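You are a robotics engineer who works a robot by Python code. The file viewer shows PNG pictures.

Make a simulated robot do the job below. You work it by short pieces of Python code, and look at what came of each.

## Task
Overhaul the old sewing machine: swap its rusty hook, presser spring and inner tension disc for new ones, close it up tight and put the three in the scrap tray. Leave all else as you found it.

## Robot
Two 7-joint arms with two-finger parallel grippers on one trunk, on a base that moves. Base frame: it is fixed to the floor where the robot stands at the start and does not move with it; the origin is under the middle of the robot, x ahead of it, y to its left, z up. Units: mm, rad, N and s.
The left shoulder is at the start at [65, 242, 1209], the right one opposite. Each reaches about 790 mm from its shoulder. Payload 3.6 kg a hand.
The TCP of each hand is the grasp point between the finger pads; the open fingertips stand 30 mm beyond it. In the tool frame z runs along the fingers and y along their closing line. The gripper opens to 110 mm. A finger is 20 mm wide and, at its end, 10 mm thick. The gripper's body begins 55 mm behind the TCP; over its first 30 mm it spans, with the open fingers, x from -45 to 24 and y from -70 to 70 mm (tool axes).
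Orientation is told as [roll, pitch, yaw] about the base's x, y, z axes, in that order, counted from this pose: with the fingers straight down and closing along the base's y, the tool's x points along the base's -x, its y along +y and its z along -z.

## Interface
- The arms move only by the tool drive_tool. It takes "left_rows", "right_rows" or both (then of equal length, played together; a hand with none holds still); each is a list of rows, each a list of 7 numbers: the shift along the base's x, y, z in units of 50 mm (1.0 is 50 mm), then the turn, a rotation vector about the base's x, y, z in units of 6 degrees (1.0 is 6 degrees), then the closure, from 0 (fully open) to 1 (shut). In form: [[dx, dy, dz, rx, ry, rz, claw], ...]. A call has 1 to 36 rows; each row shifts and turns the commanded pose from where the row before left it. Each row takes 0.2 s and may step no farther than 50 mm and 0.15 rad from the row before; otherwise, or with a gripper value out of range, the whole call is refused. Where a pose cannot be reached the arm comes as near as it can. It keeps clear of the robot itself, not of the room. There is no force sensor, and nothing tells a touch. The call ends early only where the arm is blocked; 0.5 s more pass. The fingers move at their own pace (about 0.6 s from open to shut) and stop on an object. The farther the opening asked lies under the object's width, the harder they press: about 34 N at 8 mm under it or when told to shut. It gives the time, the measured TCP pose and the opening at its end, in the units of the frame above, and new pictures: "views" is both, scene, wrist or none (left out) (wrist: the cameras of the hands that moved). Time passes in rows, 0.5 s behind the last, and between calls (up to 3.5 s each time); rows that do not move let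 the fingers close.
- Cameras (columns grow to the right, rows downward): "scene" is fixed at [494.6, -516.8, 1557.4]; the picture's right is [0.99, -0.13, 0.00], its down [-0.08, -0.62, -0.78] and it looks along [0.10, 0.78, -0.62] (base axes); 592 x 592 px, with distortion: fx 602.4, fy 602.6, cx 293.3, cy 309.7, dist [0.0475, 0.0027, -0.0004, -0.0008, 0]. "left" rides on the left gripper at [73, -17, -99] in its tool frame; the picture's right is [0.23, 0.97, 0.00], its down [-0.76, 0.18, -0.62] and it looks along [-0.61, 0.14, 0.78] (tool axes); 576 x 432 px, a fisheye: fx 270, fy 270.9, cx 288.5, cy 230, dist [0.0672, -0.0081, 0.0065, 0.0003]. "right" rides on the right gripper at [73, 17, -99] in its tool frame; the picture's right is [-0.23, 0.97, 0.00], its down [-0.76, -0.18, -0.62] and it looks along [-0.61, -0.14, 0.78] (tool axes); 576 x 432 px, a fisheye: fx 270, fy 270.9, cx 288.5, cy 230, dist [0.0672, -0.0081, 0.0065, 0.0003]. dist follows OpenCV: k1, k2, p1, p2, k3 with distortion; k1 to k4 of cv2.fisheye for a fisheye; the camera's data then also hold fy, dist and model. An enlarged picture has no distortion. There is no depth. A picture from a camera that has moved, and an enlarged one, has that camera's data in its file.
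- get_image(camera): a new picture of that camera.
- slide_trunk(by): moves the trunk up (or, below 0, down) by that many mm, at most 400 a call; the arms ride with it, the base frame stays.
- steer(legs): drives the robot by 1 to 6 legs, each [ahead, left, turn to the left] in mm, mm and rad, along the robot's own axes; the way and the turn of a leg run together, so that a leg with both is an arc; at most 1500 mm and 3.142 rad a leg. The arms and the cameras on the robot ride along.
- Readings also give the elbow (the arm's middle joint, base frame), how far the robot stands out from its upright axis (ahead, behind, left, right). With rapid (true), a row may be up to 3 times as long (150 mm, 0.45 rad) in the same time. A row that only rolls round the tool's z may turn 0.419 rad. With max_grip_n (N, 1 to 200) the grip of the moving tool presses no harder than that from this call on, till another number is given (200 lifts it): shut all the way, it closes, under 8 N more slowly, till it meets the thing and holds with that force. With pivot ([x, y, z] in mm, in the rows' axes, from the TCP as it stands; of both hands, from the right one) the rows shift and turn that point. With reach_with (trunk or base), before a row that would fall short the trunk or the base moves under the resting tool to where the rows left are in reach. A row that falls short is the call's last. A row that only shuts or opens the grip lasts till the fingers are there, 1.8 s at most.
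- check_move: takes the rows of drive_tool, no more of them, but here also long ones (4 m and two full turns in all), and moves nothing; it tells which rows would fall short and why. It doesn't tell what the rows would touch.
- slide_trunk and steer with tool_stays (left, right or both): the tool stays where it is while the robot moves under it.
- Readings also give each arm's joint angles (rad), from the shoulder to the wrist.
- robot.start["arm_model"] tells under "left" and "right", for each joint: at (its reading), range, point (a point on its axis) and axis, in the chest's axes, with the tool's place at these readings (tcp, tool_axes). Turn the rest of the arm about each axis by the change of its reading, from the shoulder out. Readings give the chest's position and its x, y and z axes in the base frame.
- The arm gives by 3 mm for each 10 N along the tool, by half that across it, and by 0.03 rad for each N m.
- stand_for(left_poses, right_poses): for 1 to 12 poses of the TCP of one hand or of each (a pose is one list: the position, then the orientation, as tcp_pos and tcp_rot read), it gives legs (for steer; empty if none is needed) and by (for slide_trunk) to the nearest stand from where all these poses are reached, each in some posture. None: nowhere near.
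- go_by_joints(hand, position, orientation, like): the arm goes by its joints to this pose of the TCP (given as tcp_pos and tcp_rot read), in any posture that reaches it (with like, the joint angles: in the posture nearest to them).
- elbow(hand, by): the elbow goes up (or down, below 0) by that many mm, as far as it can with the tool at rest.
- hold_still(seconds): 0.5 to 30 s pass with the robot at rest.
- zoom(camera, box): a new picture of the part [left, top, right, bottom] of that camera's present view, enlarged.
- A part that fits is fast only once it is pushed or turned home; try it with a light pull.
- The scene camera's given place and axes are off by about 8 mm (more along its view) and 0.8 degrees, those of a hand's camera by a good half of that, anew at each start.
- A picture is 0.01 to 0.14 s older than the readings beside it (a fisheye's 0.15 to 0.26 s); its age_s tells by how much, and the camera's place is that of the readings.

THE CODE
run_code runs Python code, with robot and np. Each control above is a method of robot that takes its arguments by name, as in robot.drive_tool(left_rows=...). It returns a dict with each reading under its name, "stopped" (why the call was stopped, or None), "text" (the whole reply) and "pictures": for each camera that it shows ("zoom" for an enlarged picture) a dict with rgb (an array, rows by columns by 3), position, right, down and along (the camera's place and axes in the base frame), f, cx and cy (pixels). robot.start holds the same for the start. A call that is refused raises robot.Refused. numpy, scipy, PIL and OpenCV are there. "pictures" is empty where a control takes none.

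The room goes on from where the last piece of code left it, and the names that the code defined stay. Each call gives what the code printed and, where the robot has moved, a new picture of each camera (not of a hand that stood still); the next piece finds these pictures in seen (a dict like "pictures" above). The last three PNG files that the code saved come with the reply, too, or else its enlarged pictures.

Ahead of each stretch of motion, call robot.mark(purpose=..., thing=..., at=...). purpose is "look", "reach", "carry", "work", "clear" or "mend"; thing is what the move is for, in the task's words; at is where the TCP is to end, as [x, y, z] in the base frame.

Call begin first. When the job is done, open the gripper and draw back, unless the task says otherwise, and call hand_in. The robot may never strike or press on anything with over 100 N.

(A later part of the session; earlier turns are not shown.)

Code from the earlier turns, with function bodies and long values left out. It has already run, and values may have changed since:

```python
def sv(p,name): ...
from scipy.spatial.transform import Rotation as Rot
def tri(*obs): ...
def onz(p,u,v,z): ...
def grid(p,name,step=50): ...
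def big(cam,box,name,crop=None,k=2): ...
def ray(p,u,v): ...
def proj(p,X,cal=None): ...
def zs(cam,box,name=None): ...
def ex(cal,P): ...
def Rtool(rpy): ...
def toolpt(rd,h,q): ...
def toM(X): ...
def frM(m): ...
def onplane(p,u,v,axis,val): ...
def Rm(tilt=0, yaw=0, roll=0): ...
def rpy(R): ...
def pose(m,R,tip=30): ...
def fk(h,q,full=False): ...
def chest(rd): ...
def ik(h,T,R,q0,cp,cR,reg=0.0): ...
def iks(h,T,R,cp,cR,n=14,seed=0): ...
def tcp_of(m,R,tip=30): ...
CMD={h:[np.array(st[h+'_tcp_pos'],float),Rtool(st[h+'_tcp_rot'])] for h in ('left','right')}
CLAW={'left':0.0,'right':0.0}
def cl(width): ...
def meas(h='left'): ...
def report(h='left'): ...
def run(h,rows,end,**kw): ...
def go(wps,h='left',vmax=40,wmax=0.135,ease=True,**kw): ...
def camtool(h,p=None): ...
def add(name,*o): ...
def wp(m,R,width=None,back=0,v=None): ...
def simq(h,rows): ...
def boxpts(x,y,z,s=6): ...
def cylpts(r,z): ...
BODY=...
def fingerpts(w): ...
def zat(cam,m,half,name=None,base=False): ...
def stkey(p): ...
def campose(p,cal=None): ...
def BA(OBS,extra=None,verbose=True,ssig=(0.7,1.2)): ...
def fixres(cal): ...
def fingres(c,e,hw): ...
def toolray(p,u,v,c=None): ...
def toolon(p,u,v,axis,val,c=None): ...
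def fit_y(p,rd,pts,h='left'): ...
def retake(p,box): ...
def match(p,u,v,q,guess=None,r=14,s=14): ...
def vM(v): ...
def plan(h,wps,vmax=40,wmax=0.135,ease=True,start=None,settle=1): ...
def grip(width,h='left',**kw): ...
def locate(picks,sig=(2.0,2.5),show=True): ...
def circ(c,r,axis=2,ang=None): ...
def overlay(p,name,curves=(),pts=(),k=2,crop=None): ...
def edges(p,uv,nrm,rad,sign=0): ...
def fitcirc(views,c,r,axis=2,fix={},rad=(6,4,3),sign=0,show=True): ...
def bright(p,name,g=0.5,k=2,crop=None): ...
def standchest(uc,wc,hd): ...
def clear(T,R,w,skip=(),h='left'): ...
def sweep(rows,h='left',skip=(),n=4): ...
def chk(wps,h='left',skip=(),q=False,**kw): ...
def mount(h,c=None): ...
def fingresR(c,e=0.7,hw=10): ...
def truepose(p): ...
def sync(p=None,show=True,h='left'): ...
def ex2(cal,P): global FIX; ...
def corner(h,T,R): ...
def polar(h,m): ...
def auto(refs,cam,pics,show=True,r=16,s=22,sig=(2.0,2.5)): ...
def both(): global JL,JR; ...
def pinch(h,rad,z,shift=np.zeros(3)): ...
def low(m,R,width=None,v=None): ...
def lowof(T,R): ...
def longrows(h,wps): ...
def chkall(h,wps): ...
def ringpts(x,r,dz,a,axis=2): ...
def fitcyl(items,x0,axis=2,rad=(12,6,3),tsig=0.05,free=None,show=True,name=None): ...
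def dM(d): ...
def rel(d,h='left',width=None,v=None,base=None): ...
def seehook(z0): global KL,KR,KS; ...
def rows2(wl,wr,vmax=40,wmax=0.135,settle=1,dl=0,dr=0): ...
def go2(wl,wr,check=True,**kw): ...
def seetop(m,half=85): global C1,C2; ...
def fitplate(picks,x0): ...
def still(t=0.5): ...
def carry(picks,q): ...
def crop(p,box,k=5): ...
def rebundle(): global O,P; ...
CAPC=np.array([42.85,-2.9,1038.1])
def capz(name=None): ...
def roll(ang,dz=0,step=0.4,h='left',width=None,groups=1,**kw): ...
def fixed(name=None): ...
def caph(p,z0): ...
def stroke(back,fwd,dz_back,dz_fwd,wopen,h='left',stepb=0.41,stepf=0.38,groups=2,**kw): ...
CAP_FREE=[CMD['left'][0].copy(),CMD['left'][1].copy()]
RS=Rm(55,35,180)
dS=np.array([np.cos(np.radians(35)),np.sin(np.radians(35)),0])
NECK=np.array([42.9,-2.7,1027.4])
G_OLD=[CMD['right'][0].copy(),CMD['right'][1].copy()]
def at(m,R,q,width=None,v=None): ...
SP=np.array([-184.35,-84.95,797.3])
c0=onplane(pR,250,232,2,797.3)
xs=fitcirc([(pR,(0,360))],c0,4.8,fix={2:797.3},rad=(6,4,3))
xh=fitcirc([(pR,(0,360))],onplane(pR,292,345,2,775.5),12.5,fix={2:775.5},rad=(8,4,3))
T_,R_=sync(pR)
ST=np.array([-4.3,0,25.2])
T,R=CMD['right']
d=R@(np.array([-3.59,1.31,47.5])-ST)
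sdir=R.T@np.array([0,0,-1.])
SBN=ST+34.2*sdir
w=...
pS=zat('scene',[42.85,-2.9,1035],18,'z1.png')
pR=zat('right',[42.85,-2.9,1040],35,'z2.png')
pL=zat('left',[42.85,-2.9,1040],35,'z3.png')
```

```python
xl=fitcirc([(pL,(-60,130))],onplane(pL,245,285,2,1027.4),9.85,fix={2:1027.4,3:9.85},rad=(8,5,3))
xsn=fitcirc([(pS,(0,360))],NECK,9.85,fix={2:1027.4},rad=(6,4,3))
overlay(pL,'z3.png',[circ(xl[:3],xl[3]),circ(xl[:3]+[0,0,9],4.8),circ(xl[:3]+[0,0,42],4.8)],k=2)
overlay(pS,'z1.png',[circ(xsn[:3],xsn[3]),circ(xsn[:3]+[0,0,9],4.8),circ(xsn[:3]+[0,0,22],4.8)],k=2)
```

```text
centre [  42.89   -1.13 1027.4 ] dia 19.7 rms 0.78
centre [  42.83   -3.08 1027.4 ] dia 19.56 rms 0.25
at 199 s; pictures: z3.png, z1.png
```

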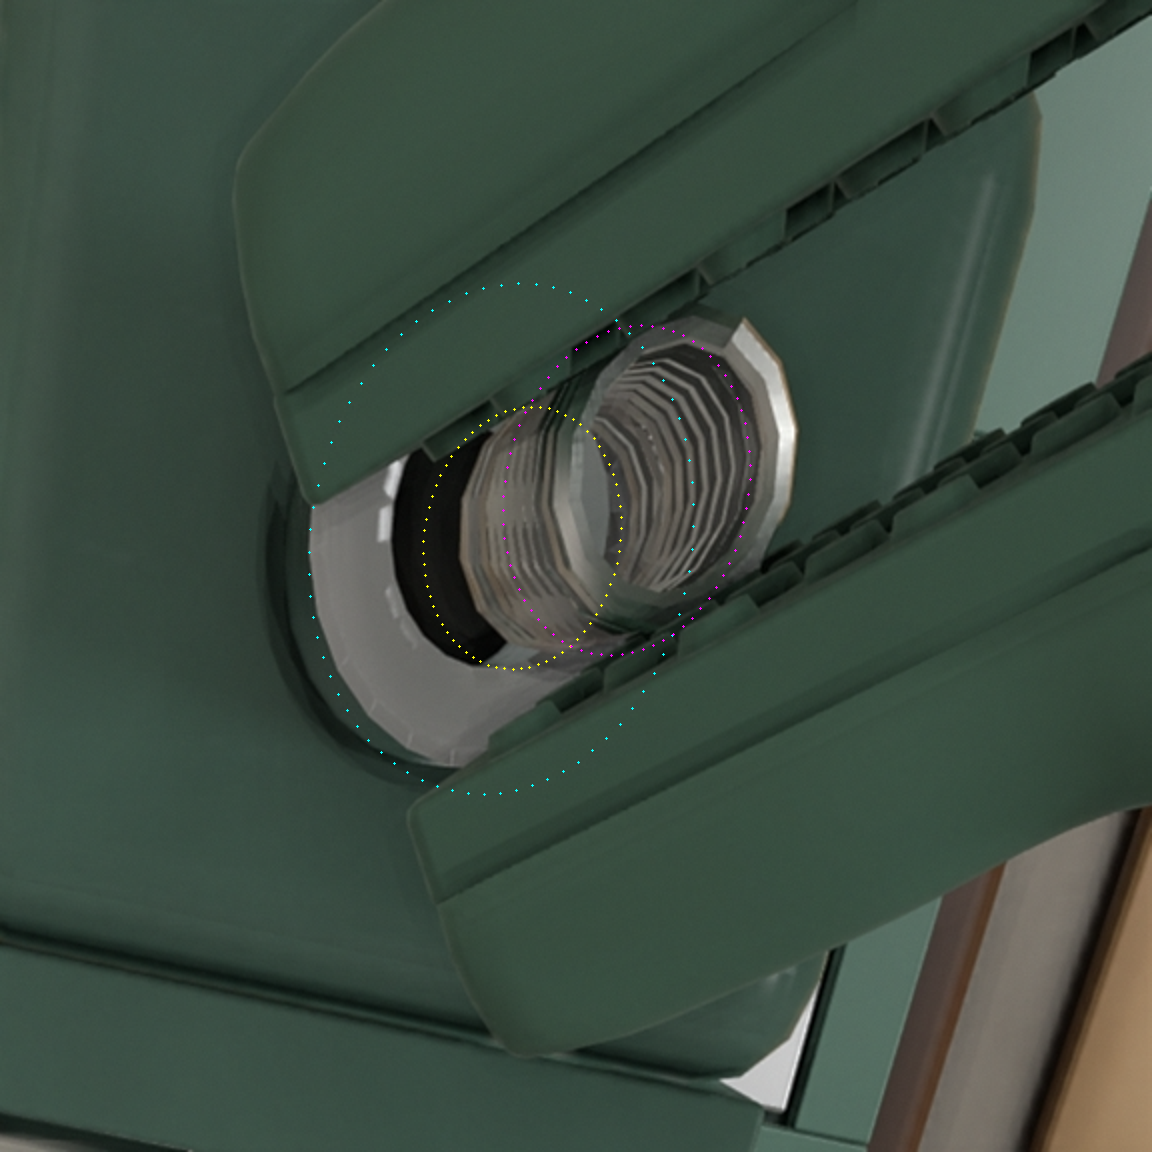

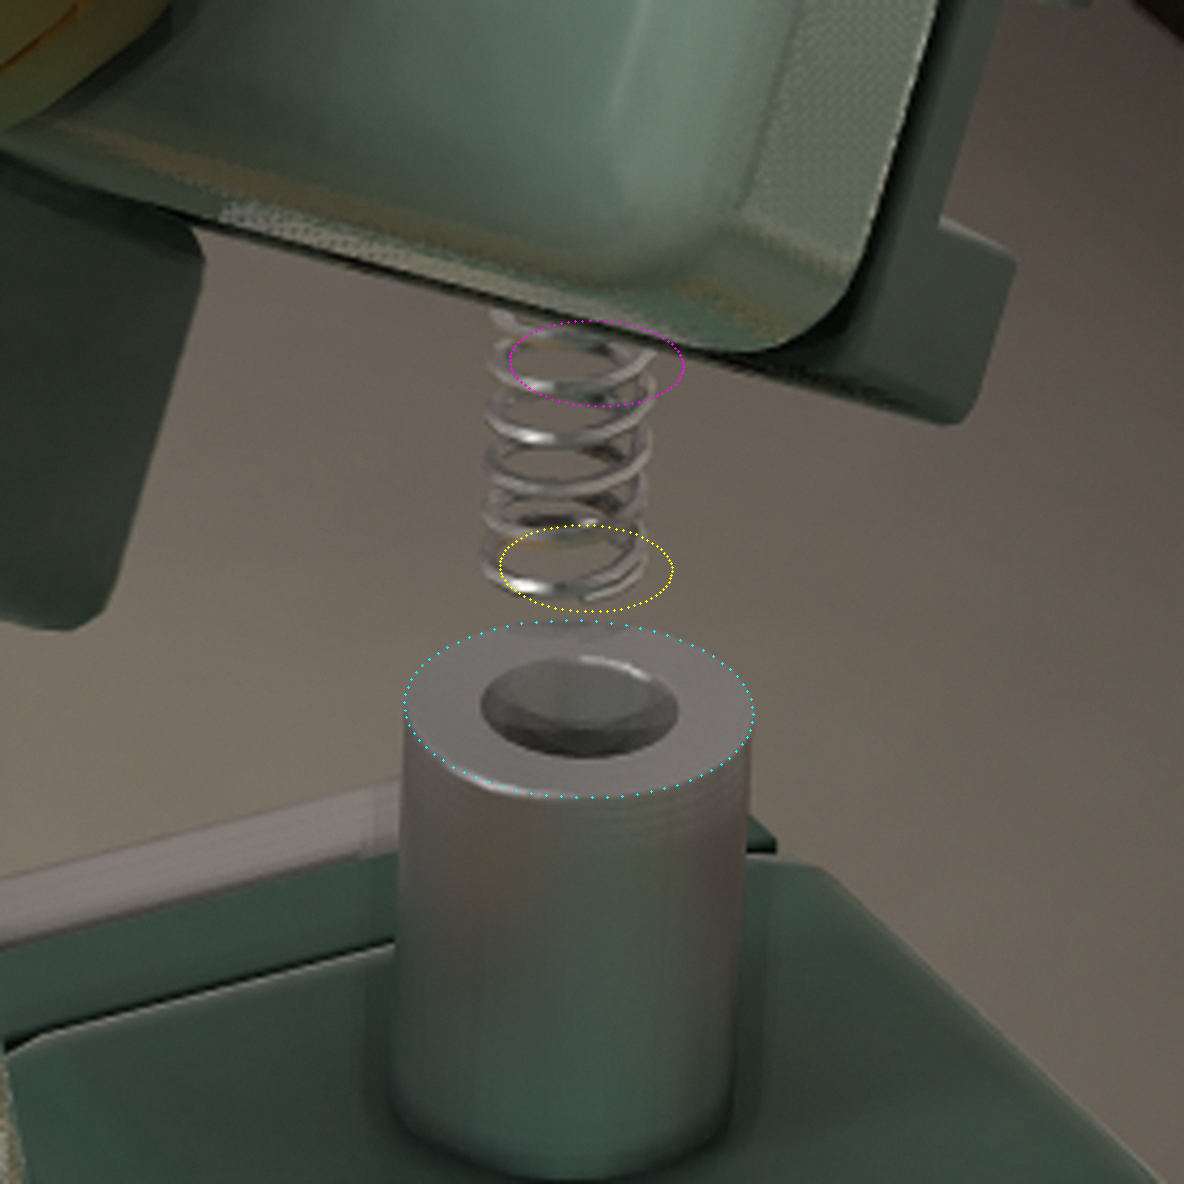

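```python
print(vM(G_OLD[0]-CMD['right'][0]))
w=[rel([1.45,-0.15,-6.5],'right',v=5),rel([1.45,-0.15,-14],'right',v=3)]
robot.mark(purpose='carry',thing='new presser spring',at=[float(x) for x in CMD['right'][0]+dM([1.45,-0.15,-33])])
go(w,h='right',ease=False)
pS=zat('scene',[42.85,-2.9,1035],18,'z1.png')
pL=zat('left',[42.85,-2.9,1040],35,'z3.png')
```

```text
[ -0.13  -0.09 -32.18]
right tipM [  47.08    1.42 1055.92] err M [-2.45  0.43  0.48] rot err mrad [ 3.16 -0.87  6.4 ] w 8.3 q [ 1.46 -0.07 -1.33  1.34  1.01 -1.12 -2.14] stopped None
at 200 s; pictures: scene, right, z1.png, z3.png
```

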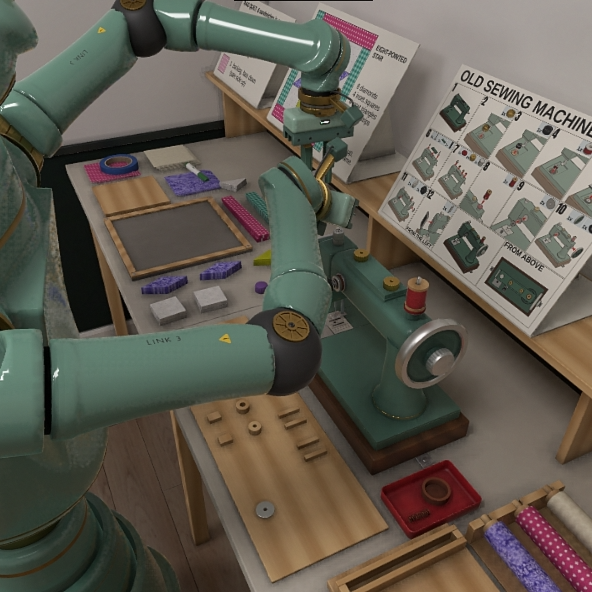

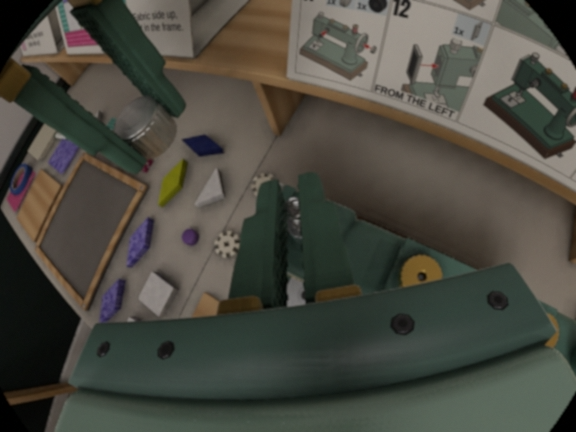

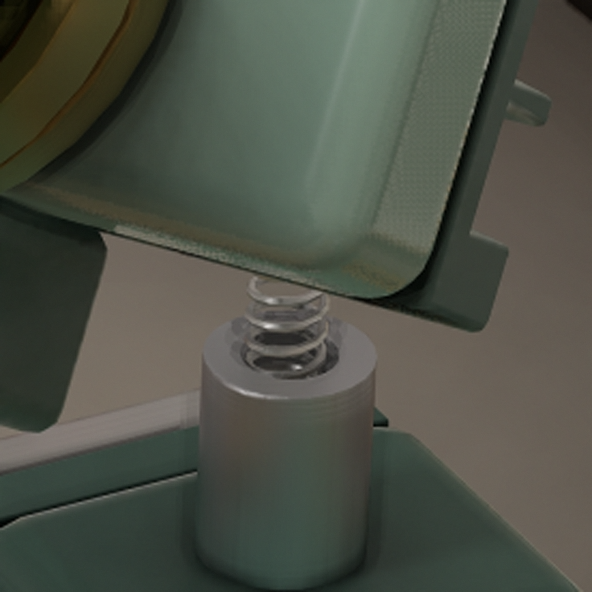

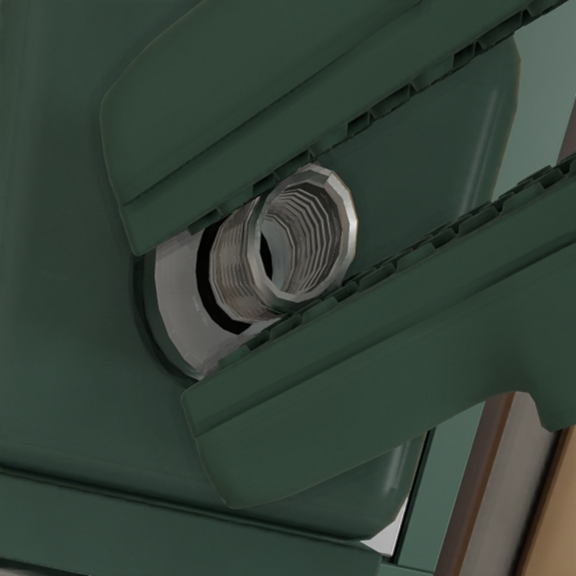

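```python
go([rel([0.3,-0.1,-19],'right',v=6)],h='right',ease=False)
pL=zat('left',[42.85,-2.9,1035],35,'z3.png')
pR0=zat('right',[42.85,-2.9,1030],35,'z1.png')
robot.mark(purpose='clear',thing='new presser spring',at=[float(x) for x in CMD['right'][0]])
grip(24,'right',max_grip_n=200)
still()
pR=zat('right',[42.85,-2.9,1030],35,'z2.png')
x=fitcirc([(pR,(0,360))],NECK,9.85,fix={2:1027.4},rad=(14,8,5,3))
xs=fitcirc([(pR,(0,360))],x[:3]+[0,0,9.3],4.8,fix={2:1036.7},rad=(10,5,3))
```

```text
right tipM [  49.73    0.76 1038.65] err M [-0.2  -0.03  2.18] rot err mrad [ 3.29 -2.39  1.76] w 8.3 q [ 1.42 -0.07 -1.35  1.33  0.96 -1.08 -2.14] stopped None
right tipM [  48.16    1.38 1034.55] err M [-1.68  0.58 -1.82] rot err mrad [0.39 0.42 3.58] w 24.5 q [ 1.42 -0.07 -1.36  1.33  0.96 -1.08 -2.14] stopped None
centre [  42.64   -2.74 1027.4 ] dia 19.96 rms 1.07
centre [  42.4    -2.73 1036.7 ] dia 9.47 rms 1.3
at 202 s; pictures: scene, right, z3.png, z1.png, z2.png
```

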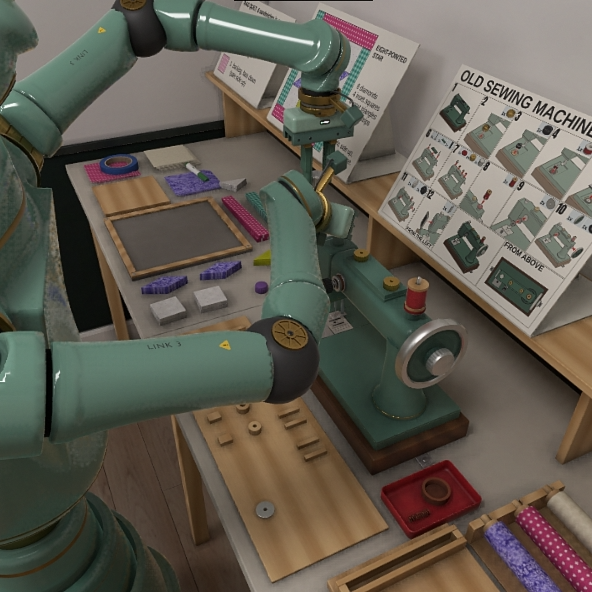

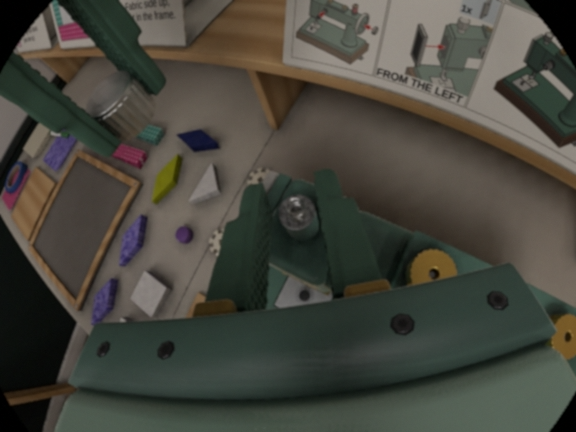

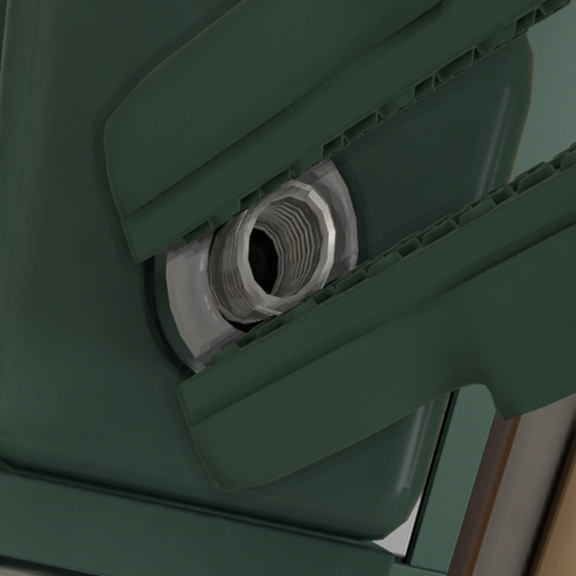

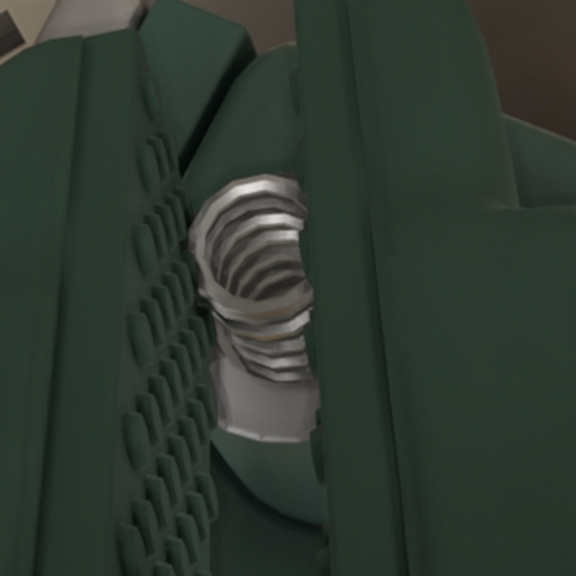

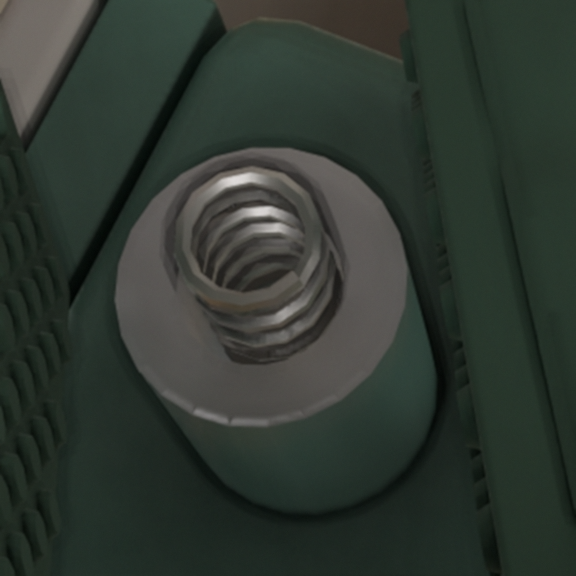

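```python
print(toM(CAP_FREE[0]+30*CAP_FREE[1][:,2]), vM(CAP_FREE[0]-CMD['left'][0]))
RW=Rm(70,40,180)
wr=[rel(-14*dS+[0,0,12],'right',v=20),low([-40,-90,1050],Rm(60,37,180)),wp([-80,-215,990],RW)]
wl=[rel([0,-10,0],'left',v=5),(CAP_FREE[0]+dM([0,8,40]),CAP_FREE[1],None,30),(CAP_FREE[0]+[0,0,18],CAP_FREE[1],None,15)]
chk(wr,'right',q=True);chk(wl,'left')
rl,rr,el,er=rows2(wl,wr)
Tl=CMD['left'][0].copy();Tr=CMD['right'][0].copy()
for a,b_ in zip(rl,rr):
    Tl+=50*np.array(a[:3]);Tr+=50*np.array(b_[:3]);print(toM(Tl),toM(Tr))
```

```text
[  42.85   -2.9  1027.85] [  0. -85. -53.]
10 rows: every row is in reach
clearance [(6.9, ('fing', 'cap'), 1), (17.2, ('fing', 'arm'), 1), (25.9, ('fing', 'brass'), 2), (31.4, ('fing', 'head'), 1)]
    [ 1.43 -0.05 -1.35  1.37  0.98 -1.11 -2.12] 0.0
    [ 1.35  0.27 -1.32  1.89  0.91 -1.23 -1.96] 0.0
    [ 1.14  0.64 -1.31  2.14  0.65 -0.91 -2.08] 0.0
    [ 1.02  0.82 -1.29  2.17  0.48 -0.64 -2.17] 0.0
8 rows: every row is in reach
clearance [(18.4, ('fing', 'cap'), 7), (32.4, ('fing', 'arm'), 7), (42.9, ('fing', 'head'), 7), (54.9, ('fing', 'brass'), 7)]
[  42.85   79.67 1110.85] [  23.85  -17.51 1059.76]
[  42.85   74.81 1110.85] [   4.67  -36.15 1067.04]
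[  42.85   59.39 1108.38] [ -21.06  -63.99 1069.81]
[  42.85   30.75 1102.83] [ -46.78  -91.83 1072.59]
[  42.85    4.58 1096.42] [ -63.43 -122.05 1062.73]
[  42.85   -0.41 1082.71] [ -74.34 -153.79 1044.88]
[  42.85   -2.9  1075.85] [ -85.24 -185.52 1027.03]
[  42.85   -2.9  1075.85] [ -96.14 -217.25 1009.19]
[  42.85   -2.9  1075.85] [-101.6  -233.12 1000.26]
[  42.85   -2.9  1075.85] [-101.6  -233.12 1000.26]
at 202 s; pictures: scene
```

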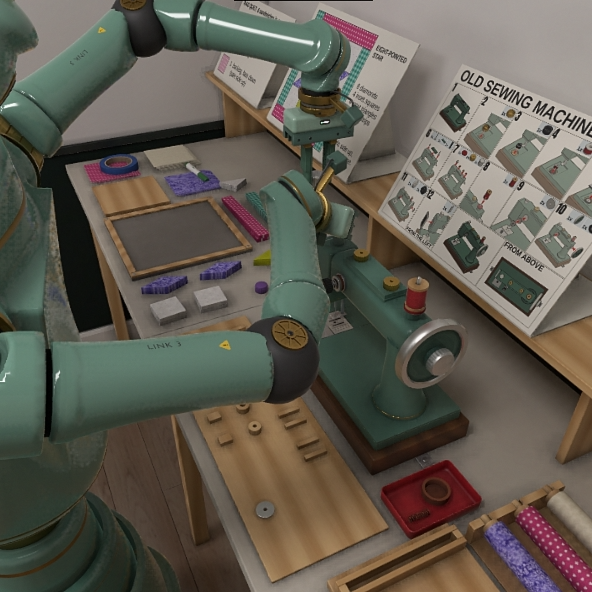

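```python
from scipy.spatial import cKDTree
def handpts(T,R,w,h):
    pts=np.vstack(list(BODY.values())+[fingerpts(w)])
    if h=='right': pts=pts*[1,-1,1]
    return T+pts@R.T
def gap2(rl,rr):
    (Tl,Rl),(Tr,Rr)=CMD['left'],CMD['right'];out=[]
    n=max(len(rl),len(rr));z=lambda h:[0.]*6+[CLAW[h]]
    rl=list(rl)+[[0.]*6+[rl[-1][6]] if rl else z('left')]*(n-len(rl));rr=list(rr)+[[0.]*6+[rr[-1][6]] if rr else z('right')]*(n-len(rr))
    for a,b in zip(rl,rr):
        Tl=Tl+50*np.array(a[:3]);Rl=Rot.from_rotvec(np.radians(6)*np.array(a[3:6])).as_matrix()@Rl
        Tr=Tr+50*np.array(b[:3]);Rr=Rot.from_rotvec(np.radians(6)*np.array(b[3:6])).as_matrix()@Rr
        out.append(cKDTree(handpts(Tl,Rl,max(110*(1-a[6]),28),'left')).query(handpts(Tr,Rr,110*(1-b[6]),'right'))[0].min())
    return np.round(out)
print(gap2(rl,rr))
if gap2(rl,rr).min()>15:
    robot.mark(purpose='carry',thing='presser cap',at=[float(x) for x in wl[-1][0]])
    go2(wl,wr)
    still()
    pS=zat('scene',[42.85,-2.9,1040],22,'z1.png')
    pR=zat('right',[42.85,-2.9,1040],22,'z2.png')
    pL=zat('left',[42.85,-2.9,1040],45,'z3.png')
```

```text
[ 50.  70.  85.  92. 105. 133. 165. 201. 219. 219.]
left tipM [  42.04   -2.04 1046.15] err M [-0.72  0.82  0.3 ] rot err mrad [0.14 3.16 0.36] w 27.1 q [ 2.14  0.46 -2.16  1.28  2.55 -1.62  2.83] stopped None
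right tipM [ -82.72 -214.31  990.27] err M [-2.76  0.75  0.29] rot err mrad [-3.42 -4.34 -0.54] w 24.5 q [ 1.02  0.83 -1.3   2.18  0.46 -0.65 -2.15] stopped None
at 205 s; pictures: scene, right, left, z1.png, z2.png, z3.png
```

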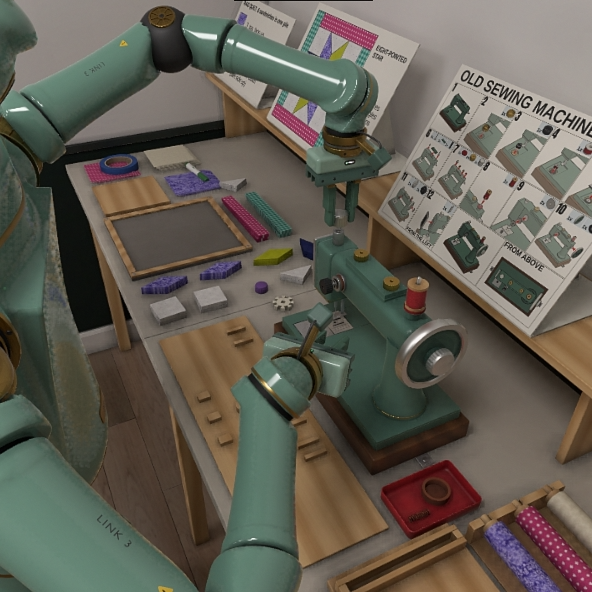

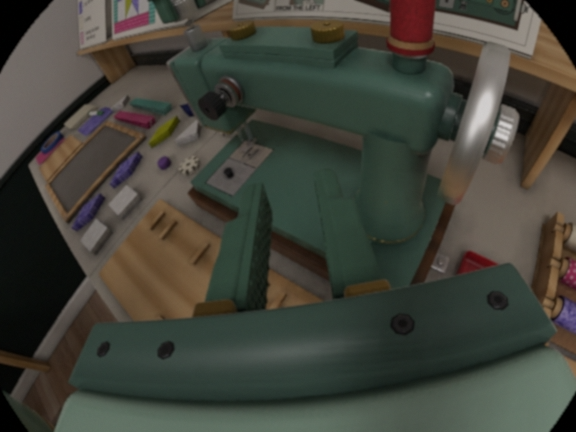

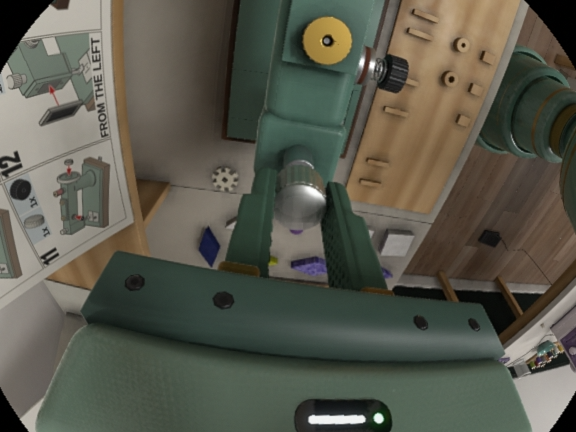

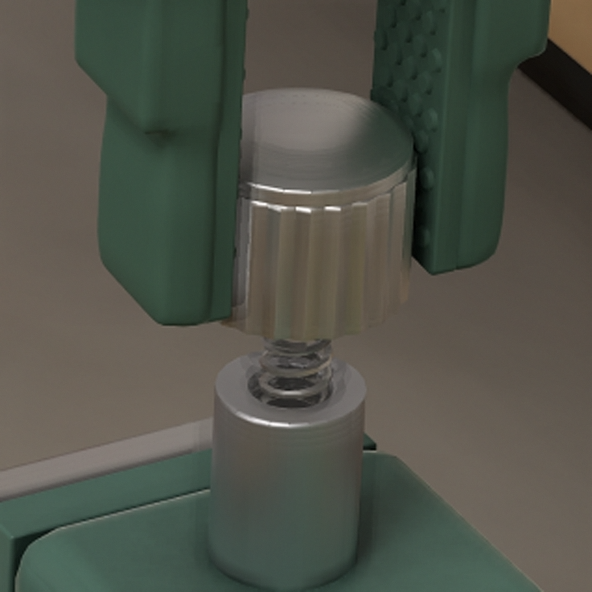

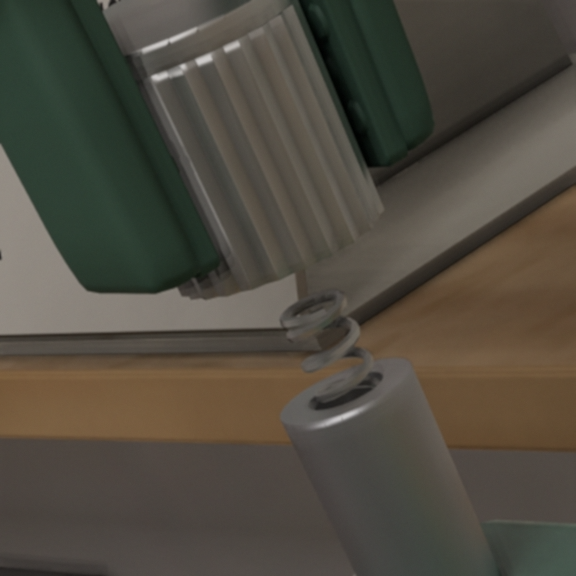

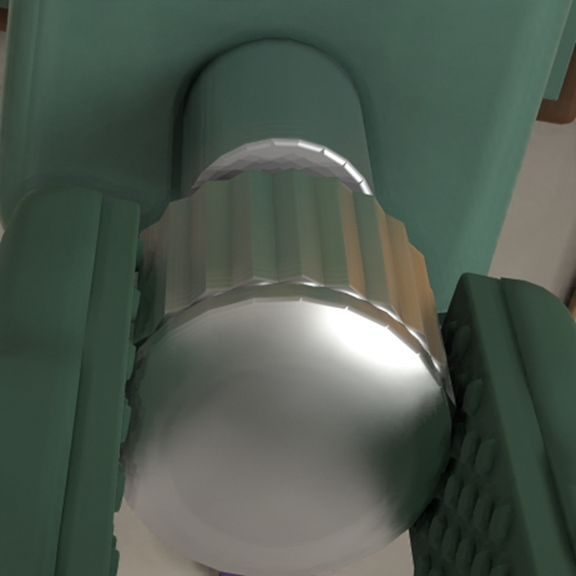

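```python
xn=fitcirc([(pS,(0,360))],NECK,9.85,fix={2:1027.4},rad=(6,4,3))
cs=[circ(xn[:3],9.8),circ(xn[:3]+[0,0,15.6],14.5),circ(xn[:3]+[0,0,33.5],14.5),circ(xn[:3]+[0,0,36.2],13.8)]
overlay(pS,'z1.png',cs,k=2)
xl=fitcirc([(pL,(200,330))],NECK,9.85,fix={2:1027.4,3:9.8},rad=(20,10,5,3))
cs=[circ(xl[:3],9.8),circ(xl[:3]+[0,0,15.6],14.5),circ(xl[:3]+[0,0,33.5],14.5),circ(xl[:3]+[0,0,36.2],13.8),circ(xl[:3]+[0,0,-24],9.8)]
overlay(pL,'z3.png',cs,k=2)
xr=fitcirc([(pR,(0,360))],onplane(pR,347,395,2,1027.4),9.85,fix={2:1027.4,3:9.8},rad=(10,5,3))
cs=[circ(xr[:3],9.8),circ(xr[:3]+[0,0,15.6],14.5),circ(xr[:3]+[0,0,33.5],14.5),circ(xr[:3]+[0,0,9.3],4.7)]
overlay(pR,'z2.png',cs,k=2)
```

```text
centre [  42.74   -3.28 1027.4 ] dia 19.48 rms 0.7
centre [  43.26   -2.92 1027.4 ] dia 19.6 rms 0.3
centre [  53.95   12.07 1027.4 ] dia 19.6 rms 0.99
at 205 s; pictures: z1.png, z3.png, z2.png
```

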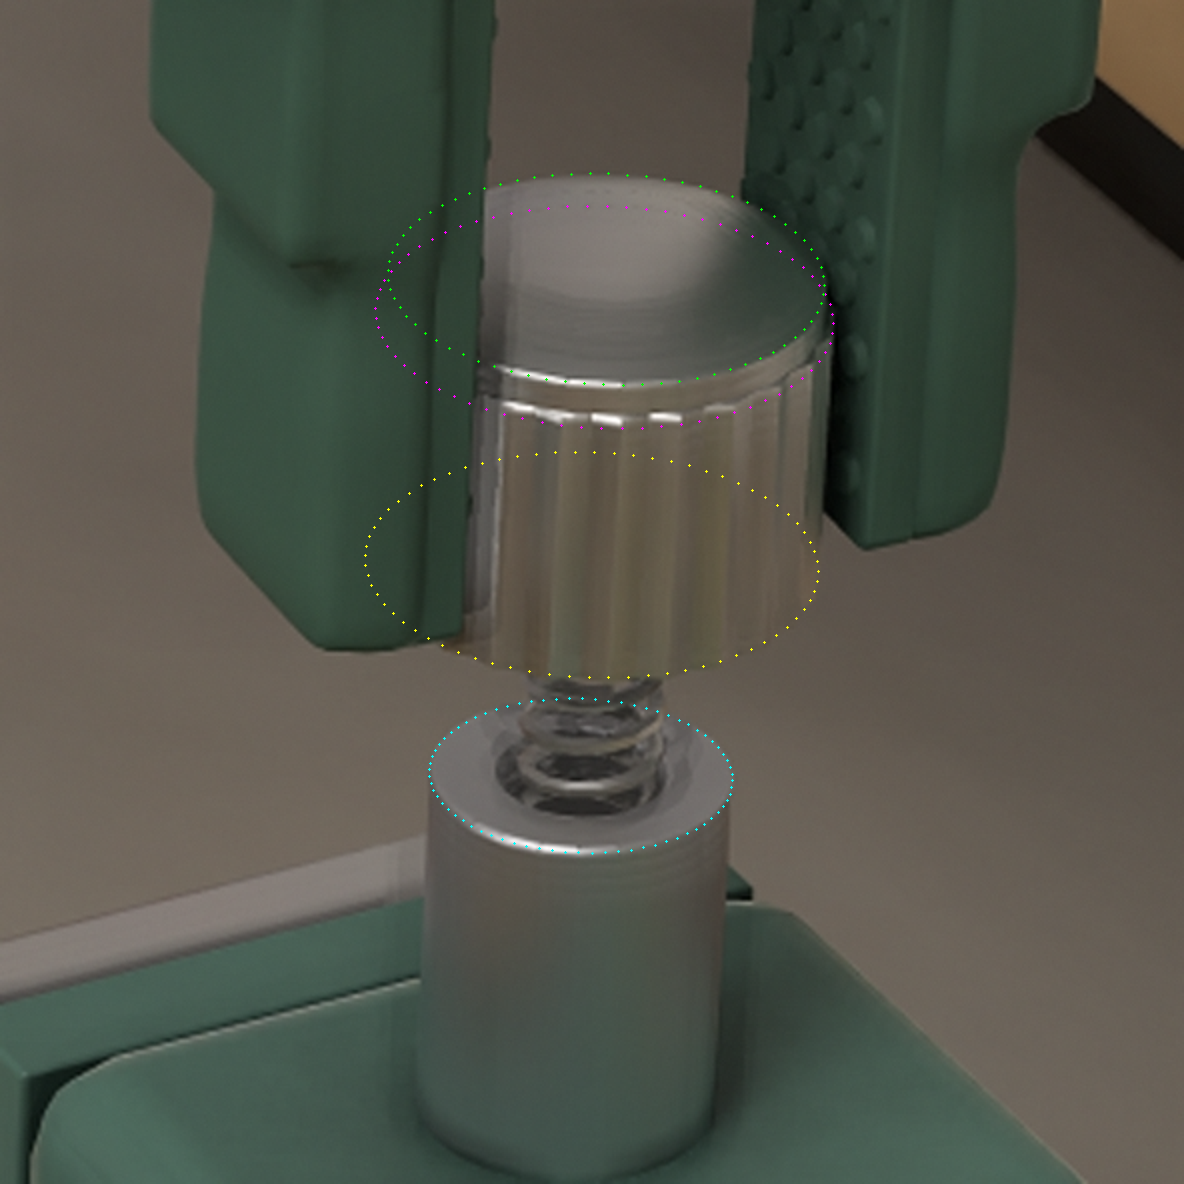

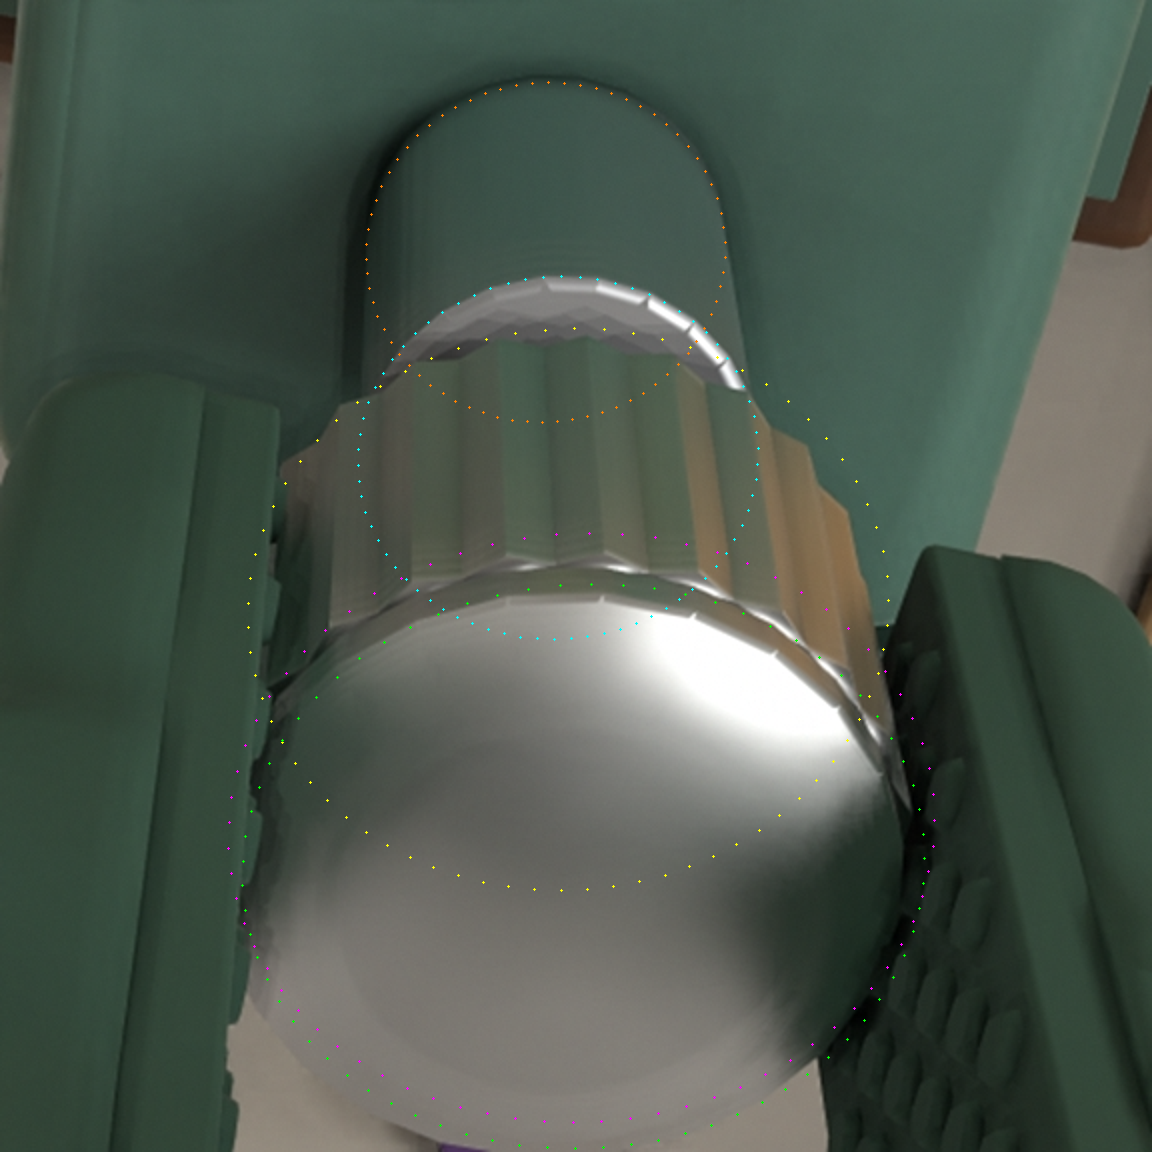

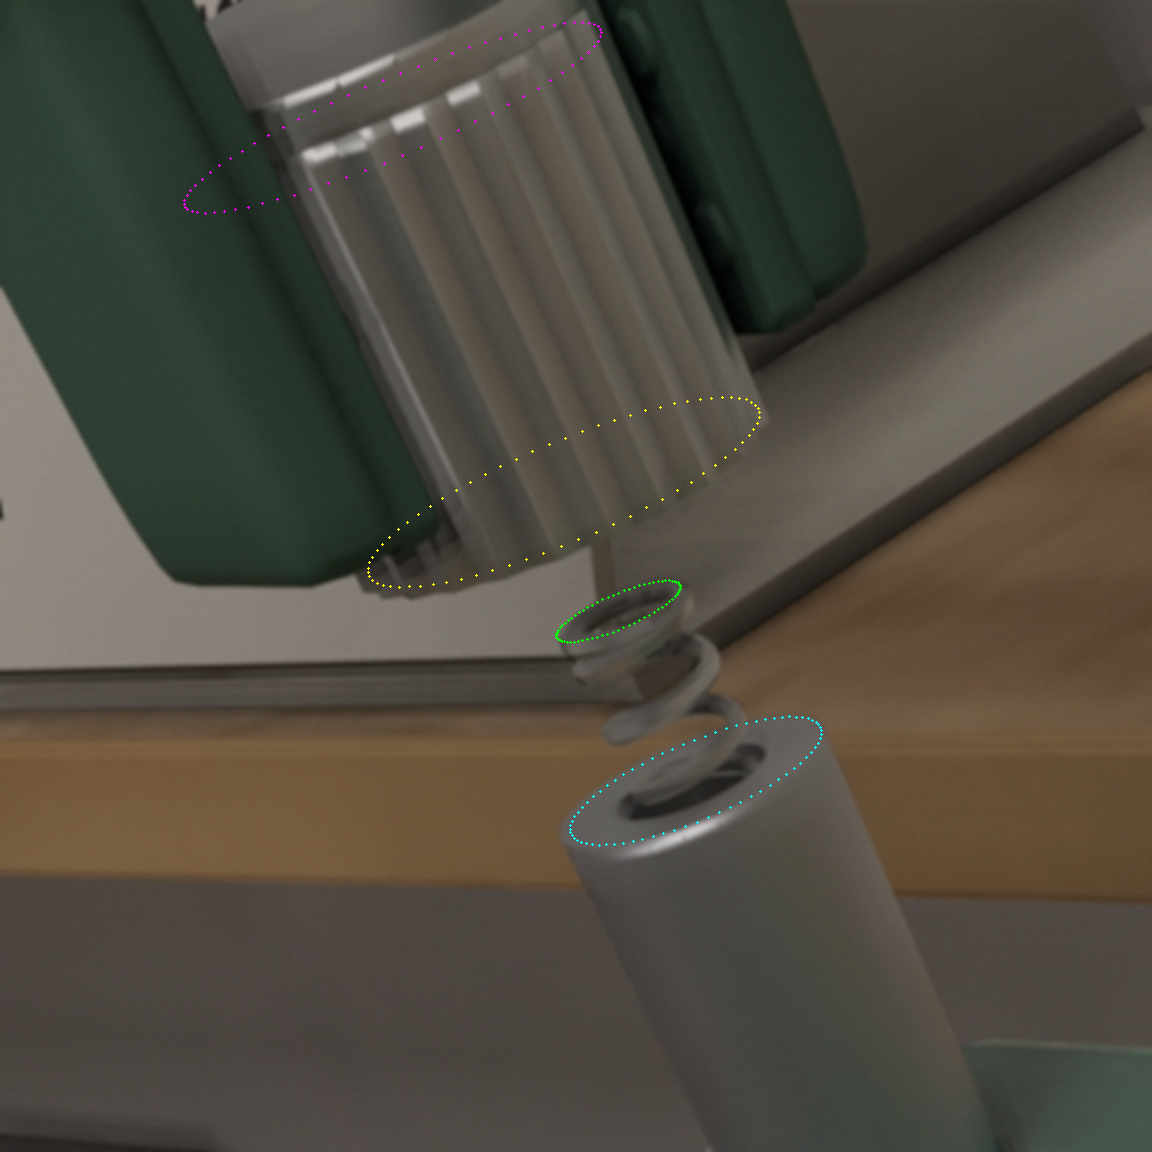

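```python
w=[rel([-0.1,-0.2,-15],'left',v=8),rel([-0.1,-0.2,-23.3],'left',v=3)]
robot.mark(purpose='carry',thing='presser cap',at=[float(x) for x in w[-1][0]])
go(w,h='left',ease=False)
print(caph(capz('z1.png'),1042))
robot.mark(purpose='work',thing='presser cap',at=[float(x) for x in CMD['left'][0]])
roll(5.7,1.0,step=0.38,h='left',groups=2)
still()
p=capz('z2.png');print(caph(p,1041))
pR=zat('right',[42.85,-2.9,1030],22,'z3.png')
```

```text
left tipM [  42.6    -2.46 1032.55] err M [-0.12  0.64 10.  ] rot err mrad [-0.27  0.96  0.36] w 27.1 q [ 2.11  0.46 -2.16  1.28  2.52 -1.58  2.81] stopped None
[np.float64(1042.23), np.float64(1041.6)]
left tipM [  41.6    -2.81 1024.55] err M [-1.07  0.33  3.  ] rot err mrad [-2.27  1.96 -4.83] w 27.1 q [ 1.47  0.47 -1.02  1.29  2.21 -2.49 -2.33] stopped None
[np.float64(1041.8), np.float64(1041.35)]
at 211 s; pictures: scene, left, z1.png, z2.png, z3.png
```

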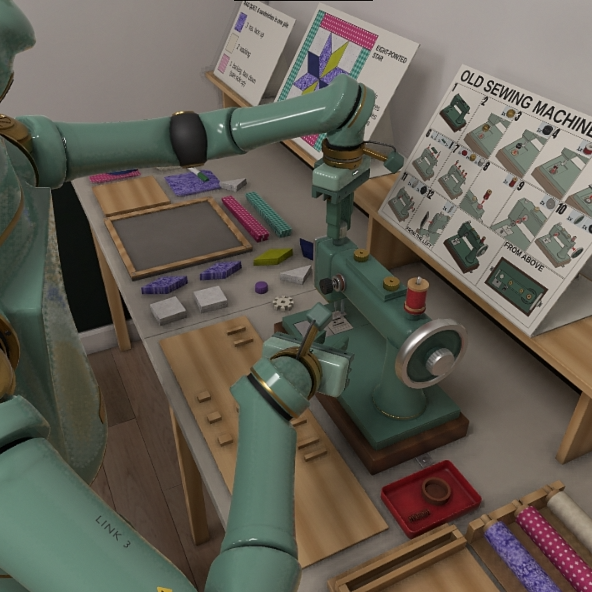

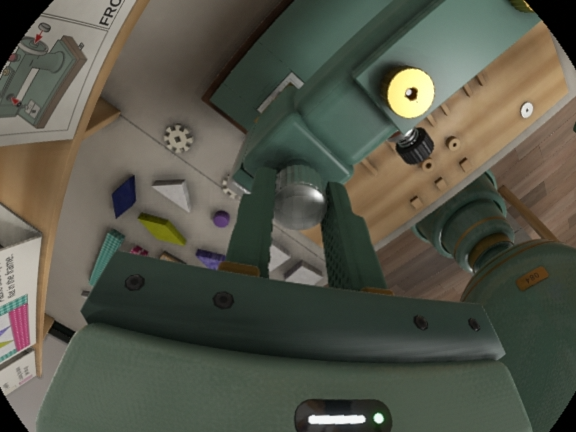

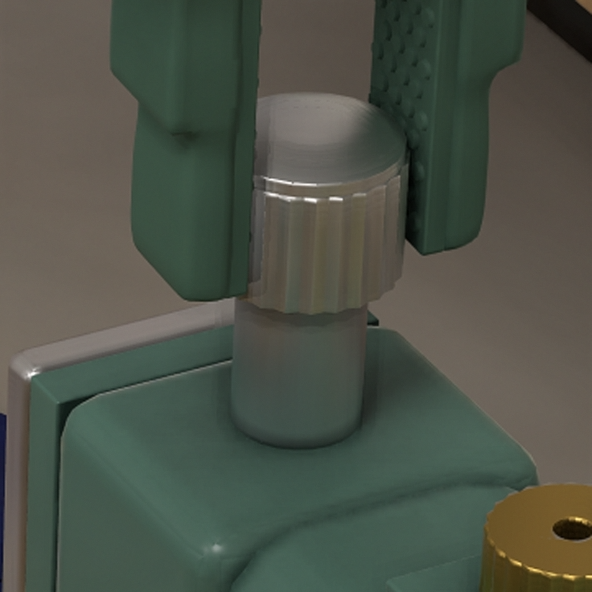

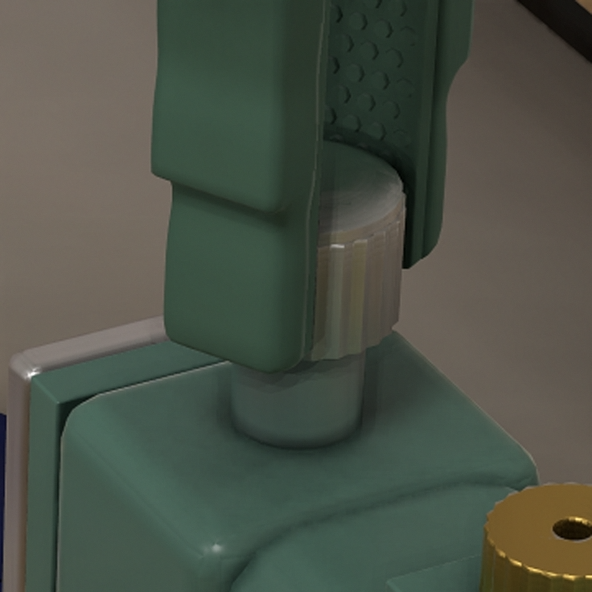

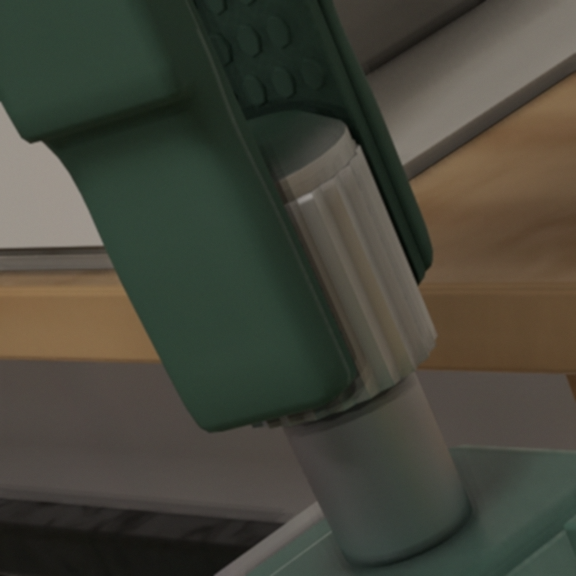

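```python
print(robot.start['arm_model']['left'][6] if isinstance(robot.start['arm_model']['left'],list) else robot.start['arm_model']['left'])
def capfit(p,z0,name=None):
    r=caph(p,z0);print('cap top',r)
    if name: overlay(p,name,[circ([CAPC[0],CAPC[1],np.mean(r)],13.69),circ([CAPC[0],CAPC[1],np.mean(r)-20.5],14.5)],k=2,crop=(180,60,440,460))
    return r
capfit(p,1041,'z1.png')
stroke(-5.1,5.1,-3.0,1.6,39,h='left')
still()
p=capz();capfit(p,1040.5,'z2.png')
```

```text
{'at': [1.84691, 1.30341, -1.24477, 2.25357, 2.85867, -2.44922, 1.96088], 'range': [[-1.15192, 2.96706], [-0.40143, 2.56563], [-2.56563, 2.56563], [0.03491, 2.51327], [-2.86234, 2.86234], [-2.86234, 2.86234], [-3.00197, 3.00197]], 'point': [[19.4, 173.5, 0.2], [19.4, 241.5, 0.2], [43.2, 331.8, 7.0], [121.8, 535.1, 39.1], [183.9, 478.4, 86.6], [272.7, 321.1, 162.4], [279.7, 321.2, 107.9]], 'axis': [[0.0, -1.0, -0.0002], [-0.2731, -0.0002, 0.962], [-0.2541, -0.9645, -0.0723], [0.556, -0.0845, -0.8269], [-0.4537, 0.8028, -0.387], [-0.8576, 0.329, 0.3953], [-0.126, -0.0002, 0.992]], 'slides': [False, False, False, False, False, False, False], 'tcp': [296.7, 321.2, -26.1], 'tool_axes': [[-0.992, -0.0002, -0.126], [-0.0003, 1.0, 0.0002], [0.126, 0.0002, -0.992]]}
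cap top [np.float64(1041.8), np.float64(1041.35)]
left tipM [  41.32   -1.66 1024.65] err M [-1.28  1.25  1.7 ] rot err mrad [ 4.48  6.7  -8.82] w 27.1 q [ 1.47  0.48 -1.04  1.3   2.22 -2.49 -2.33] stopped None
cap top [np.float64(1040.95), np.float64(1040.53)]
at 219 s; pictures: scene, z1.png, z2.png
```

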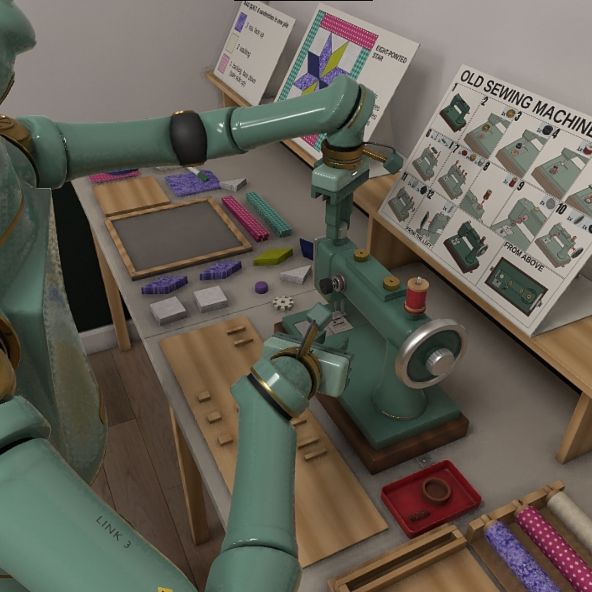

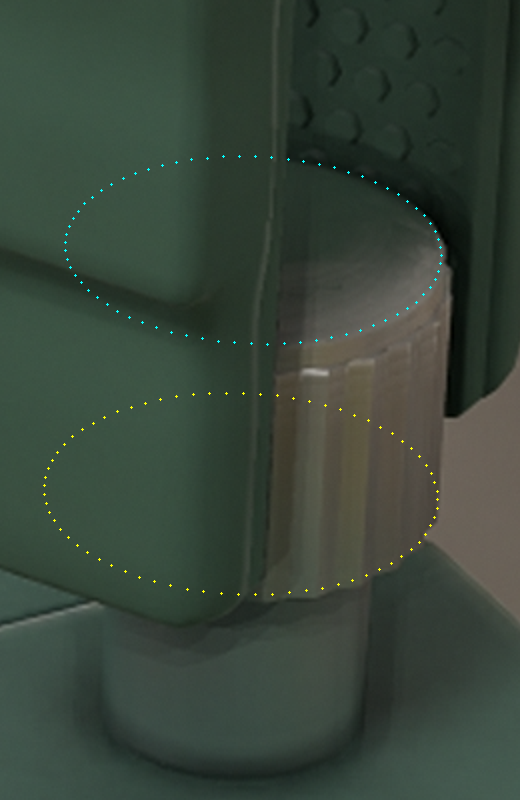

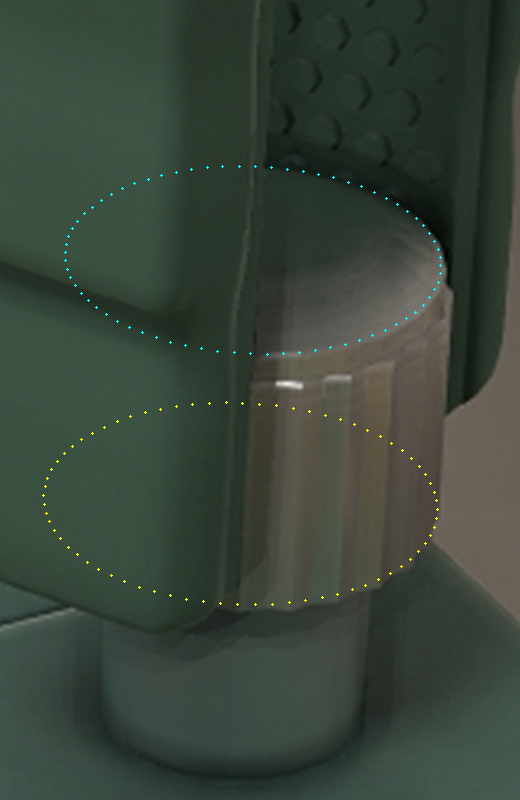

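```python
stroke(-5.1,5.3,-0.4,1.2,39,h='left')
p=capz();capfit(p,1040)
stroke(-5.3,5.3,-0.4,1.2,39,h='left')
still()
p=capz();capfit(p,1039,'z2.png')
```

```text
left tipM [  41.68   -1.73 1024.25] err M [-0.97  1.25  2.1 ] rot err mrad [ 2.73  4.64 -3.82] w 27.2 q [ 1.46  0.47 -1.01  1.3   2.22 -2.52 -2.5 ] stopped None
cap top [np.float64(1040.03), np.float64(1039.76)]
left tipM [  42.12   -0.87 1023.55] err M [-0.55  2.16  2.2 ] rot err mrad [ 1.15  3.42 -3.82] w 28.1 q [ 1.46  0.48 -1.02  1.3   2.21 -2.5  -2.52] stopped None
cap top [np.float64(1039.17), np.float64(1038.92)]
at 235 s; pictures: scene, left, z2.png
```

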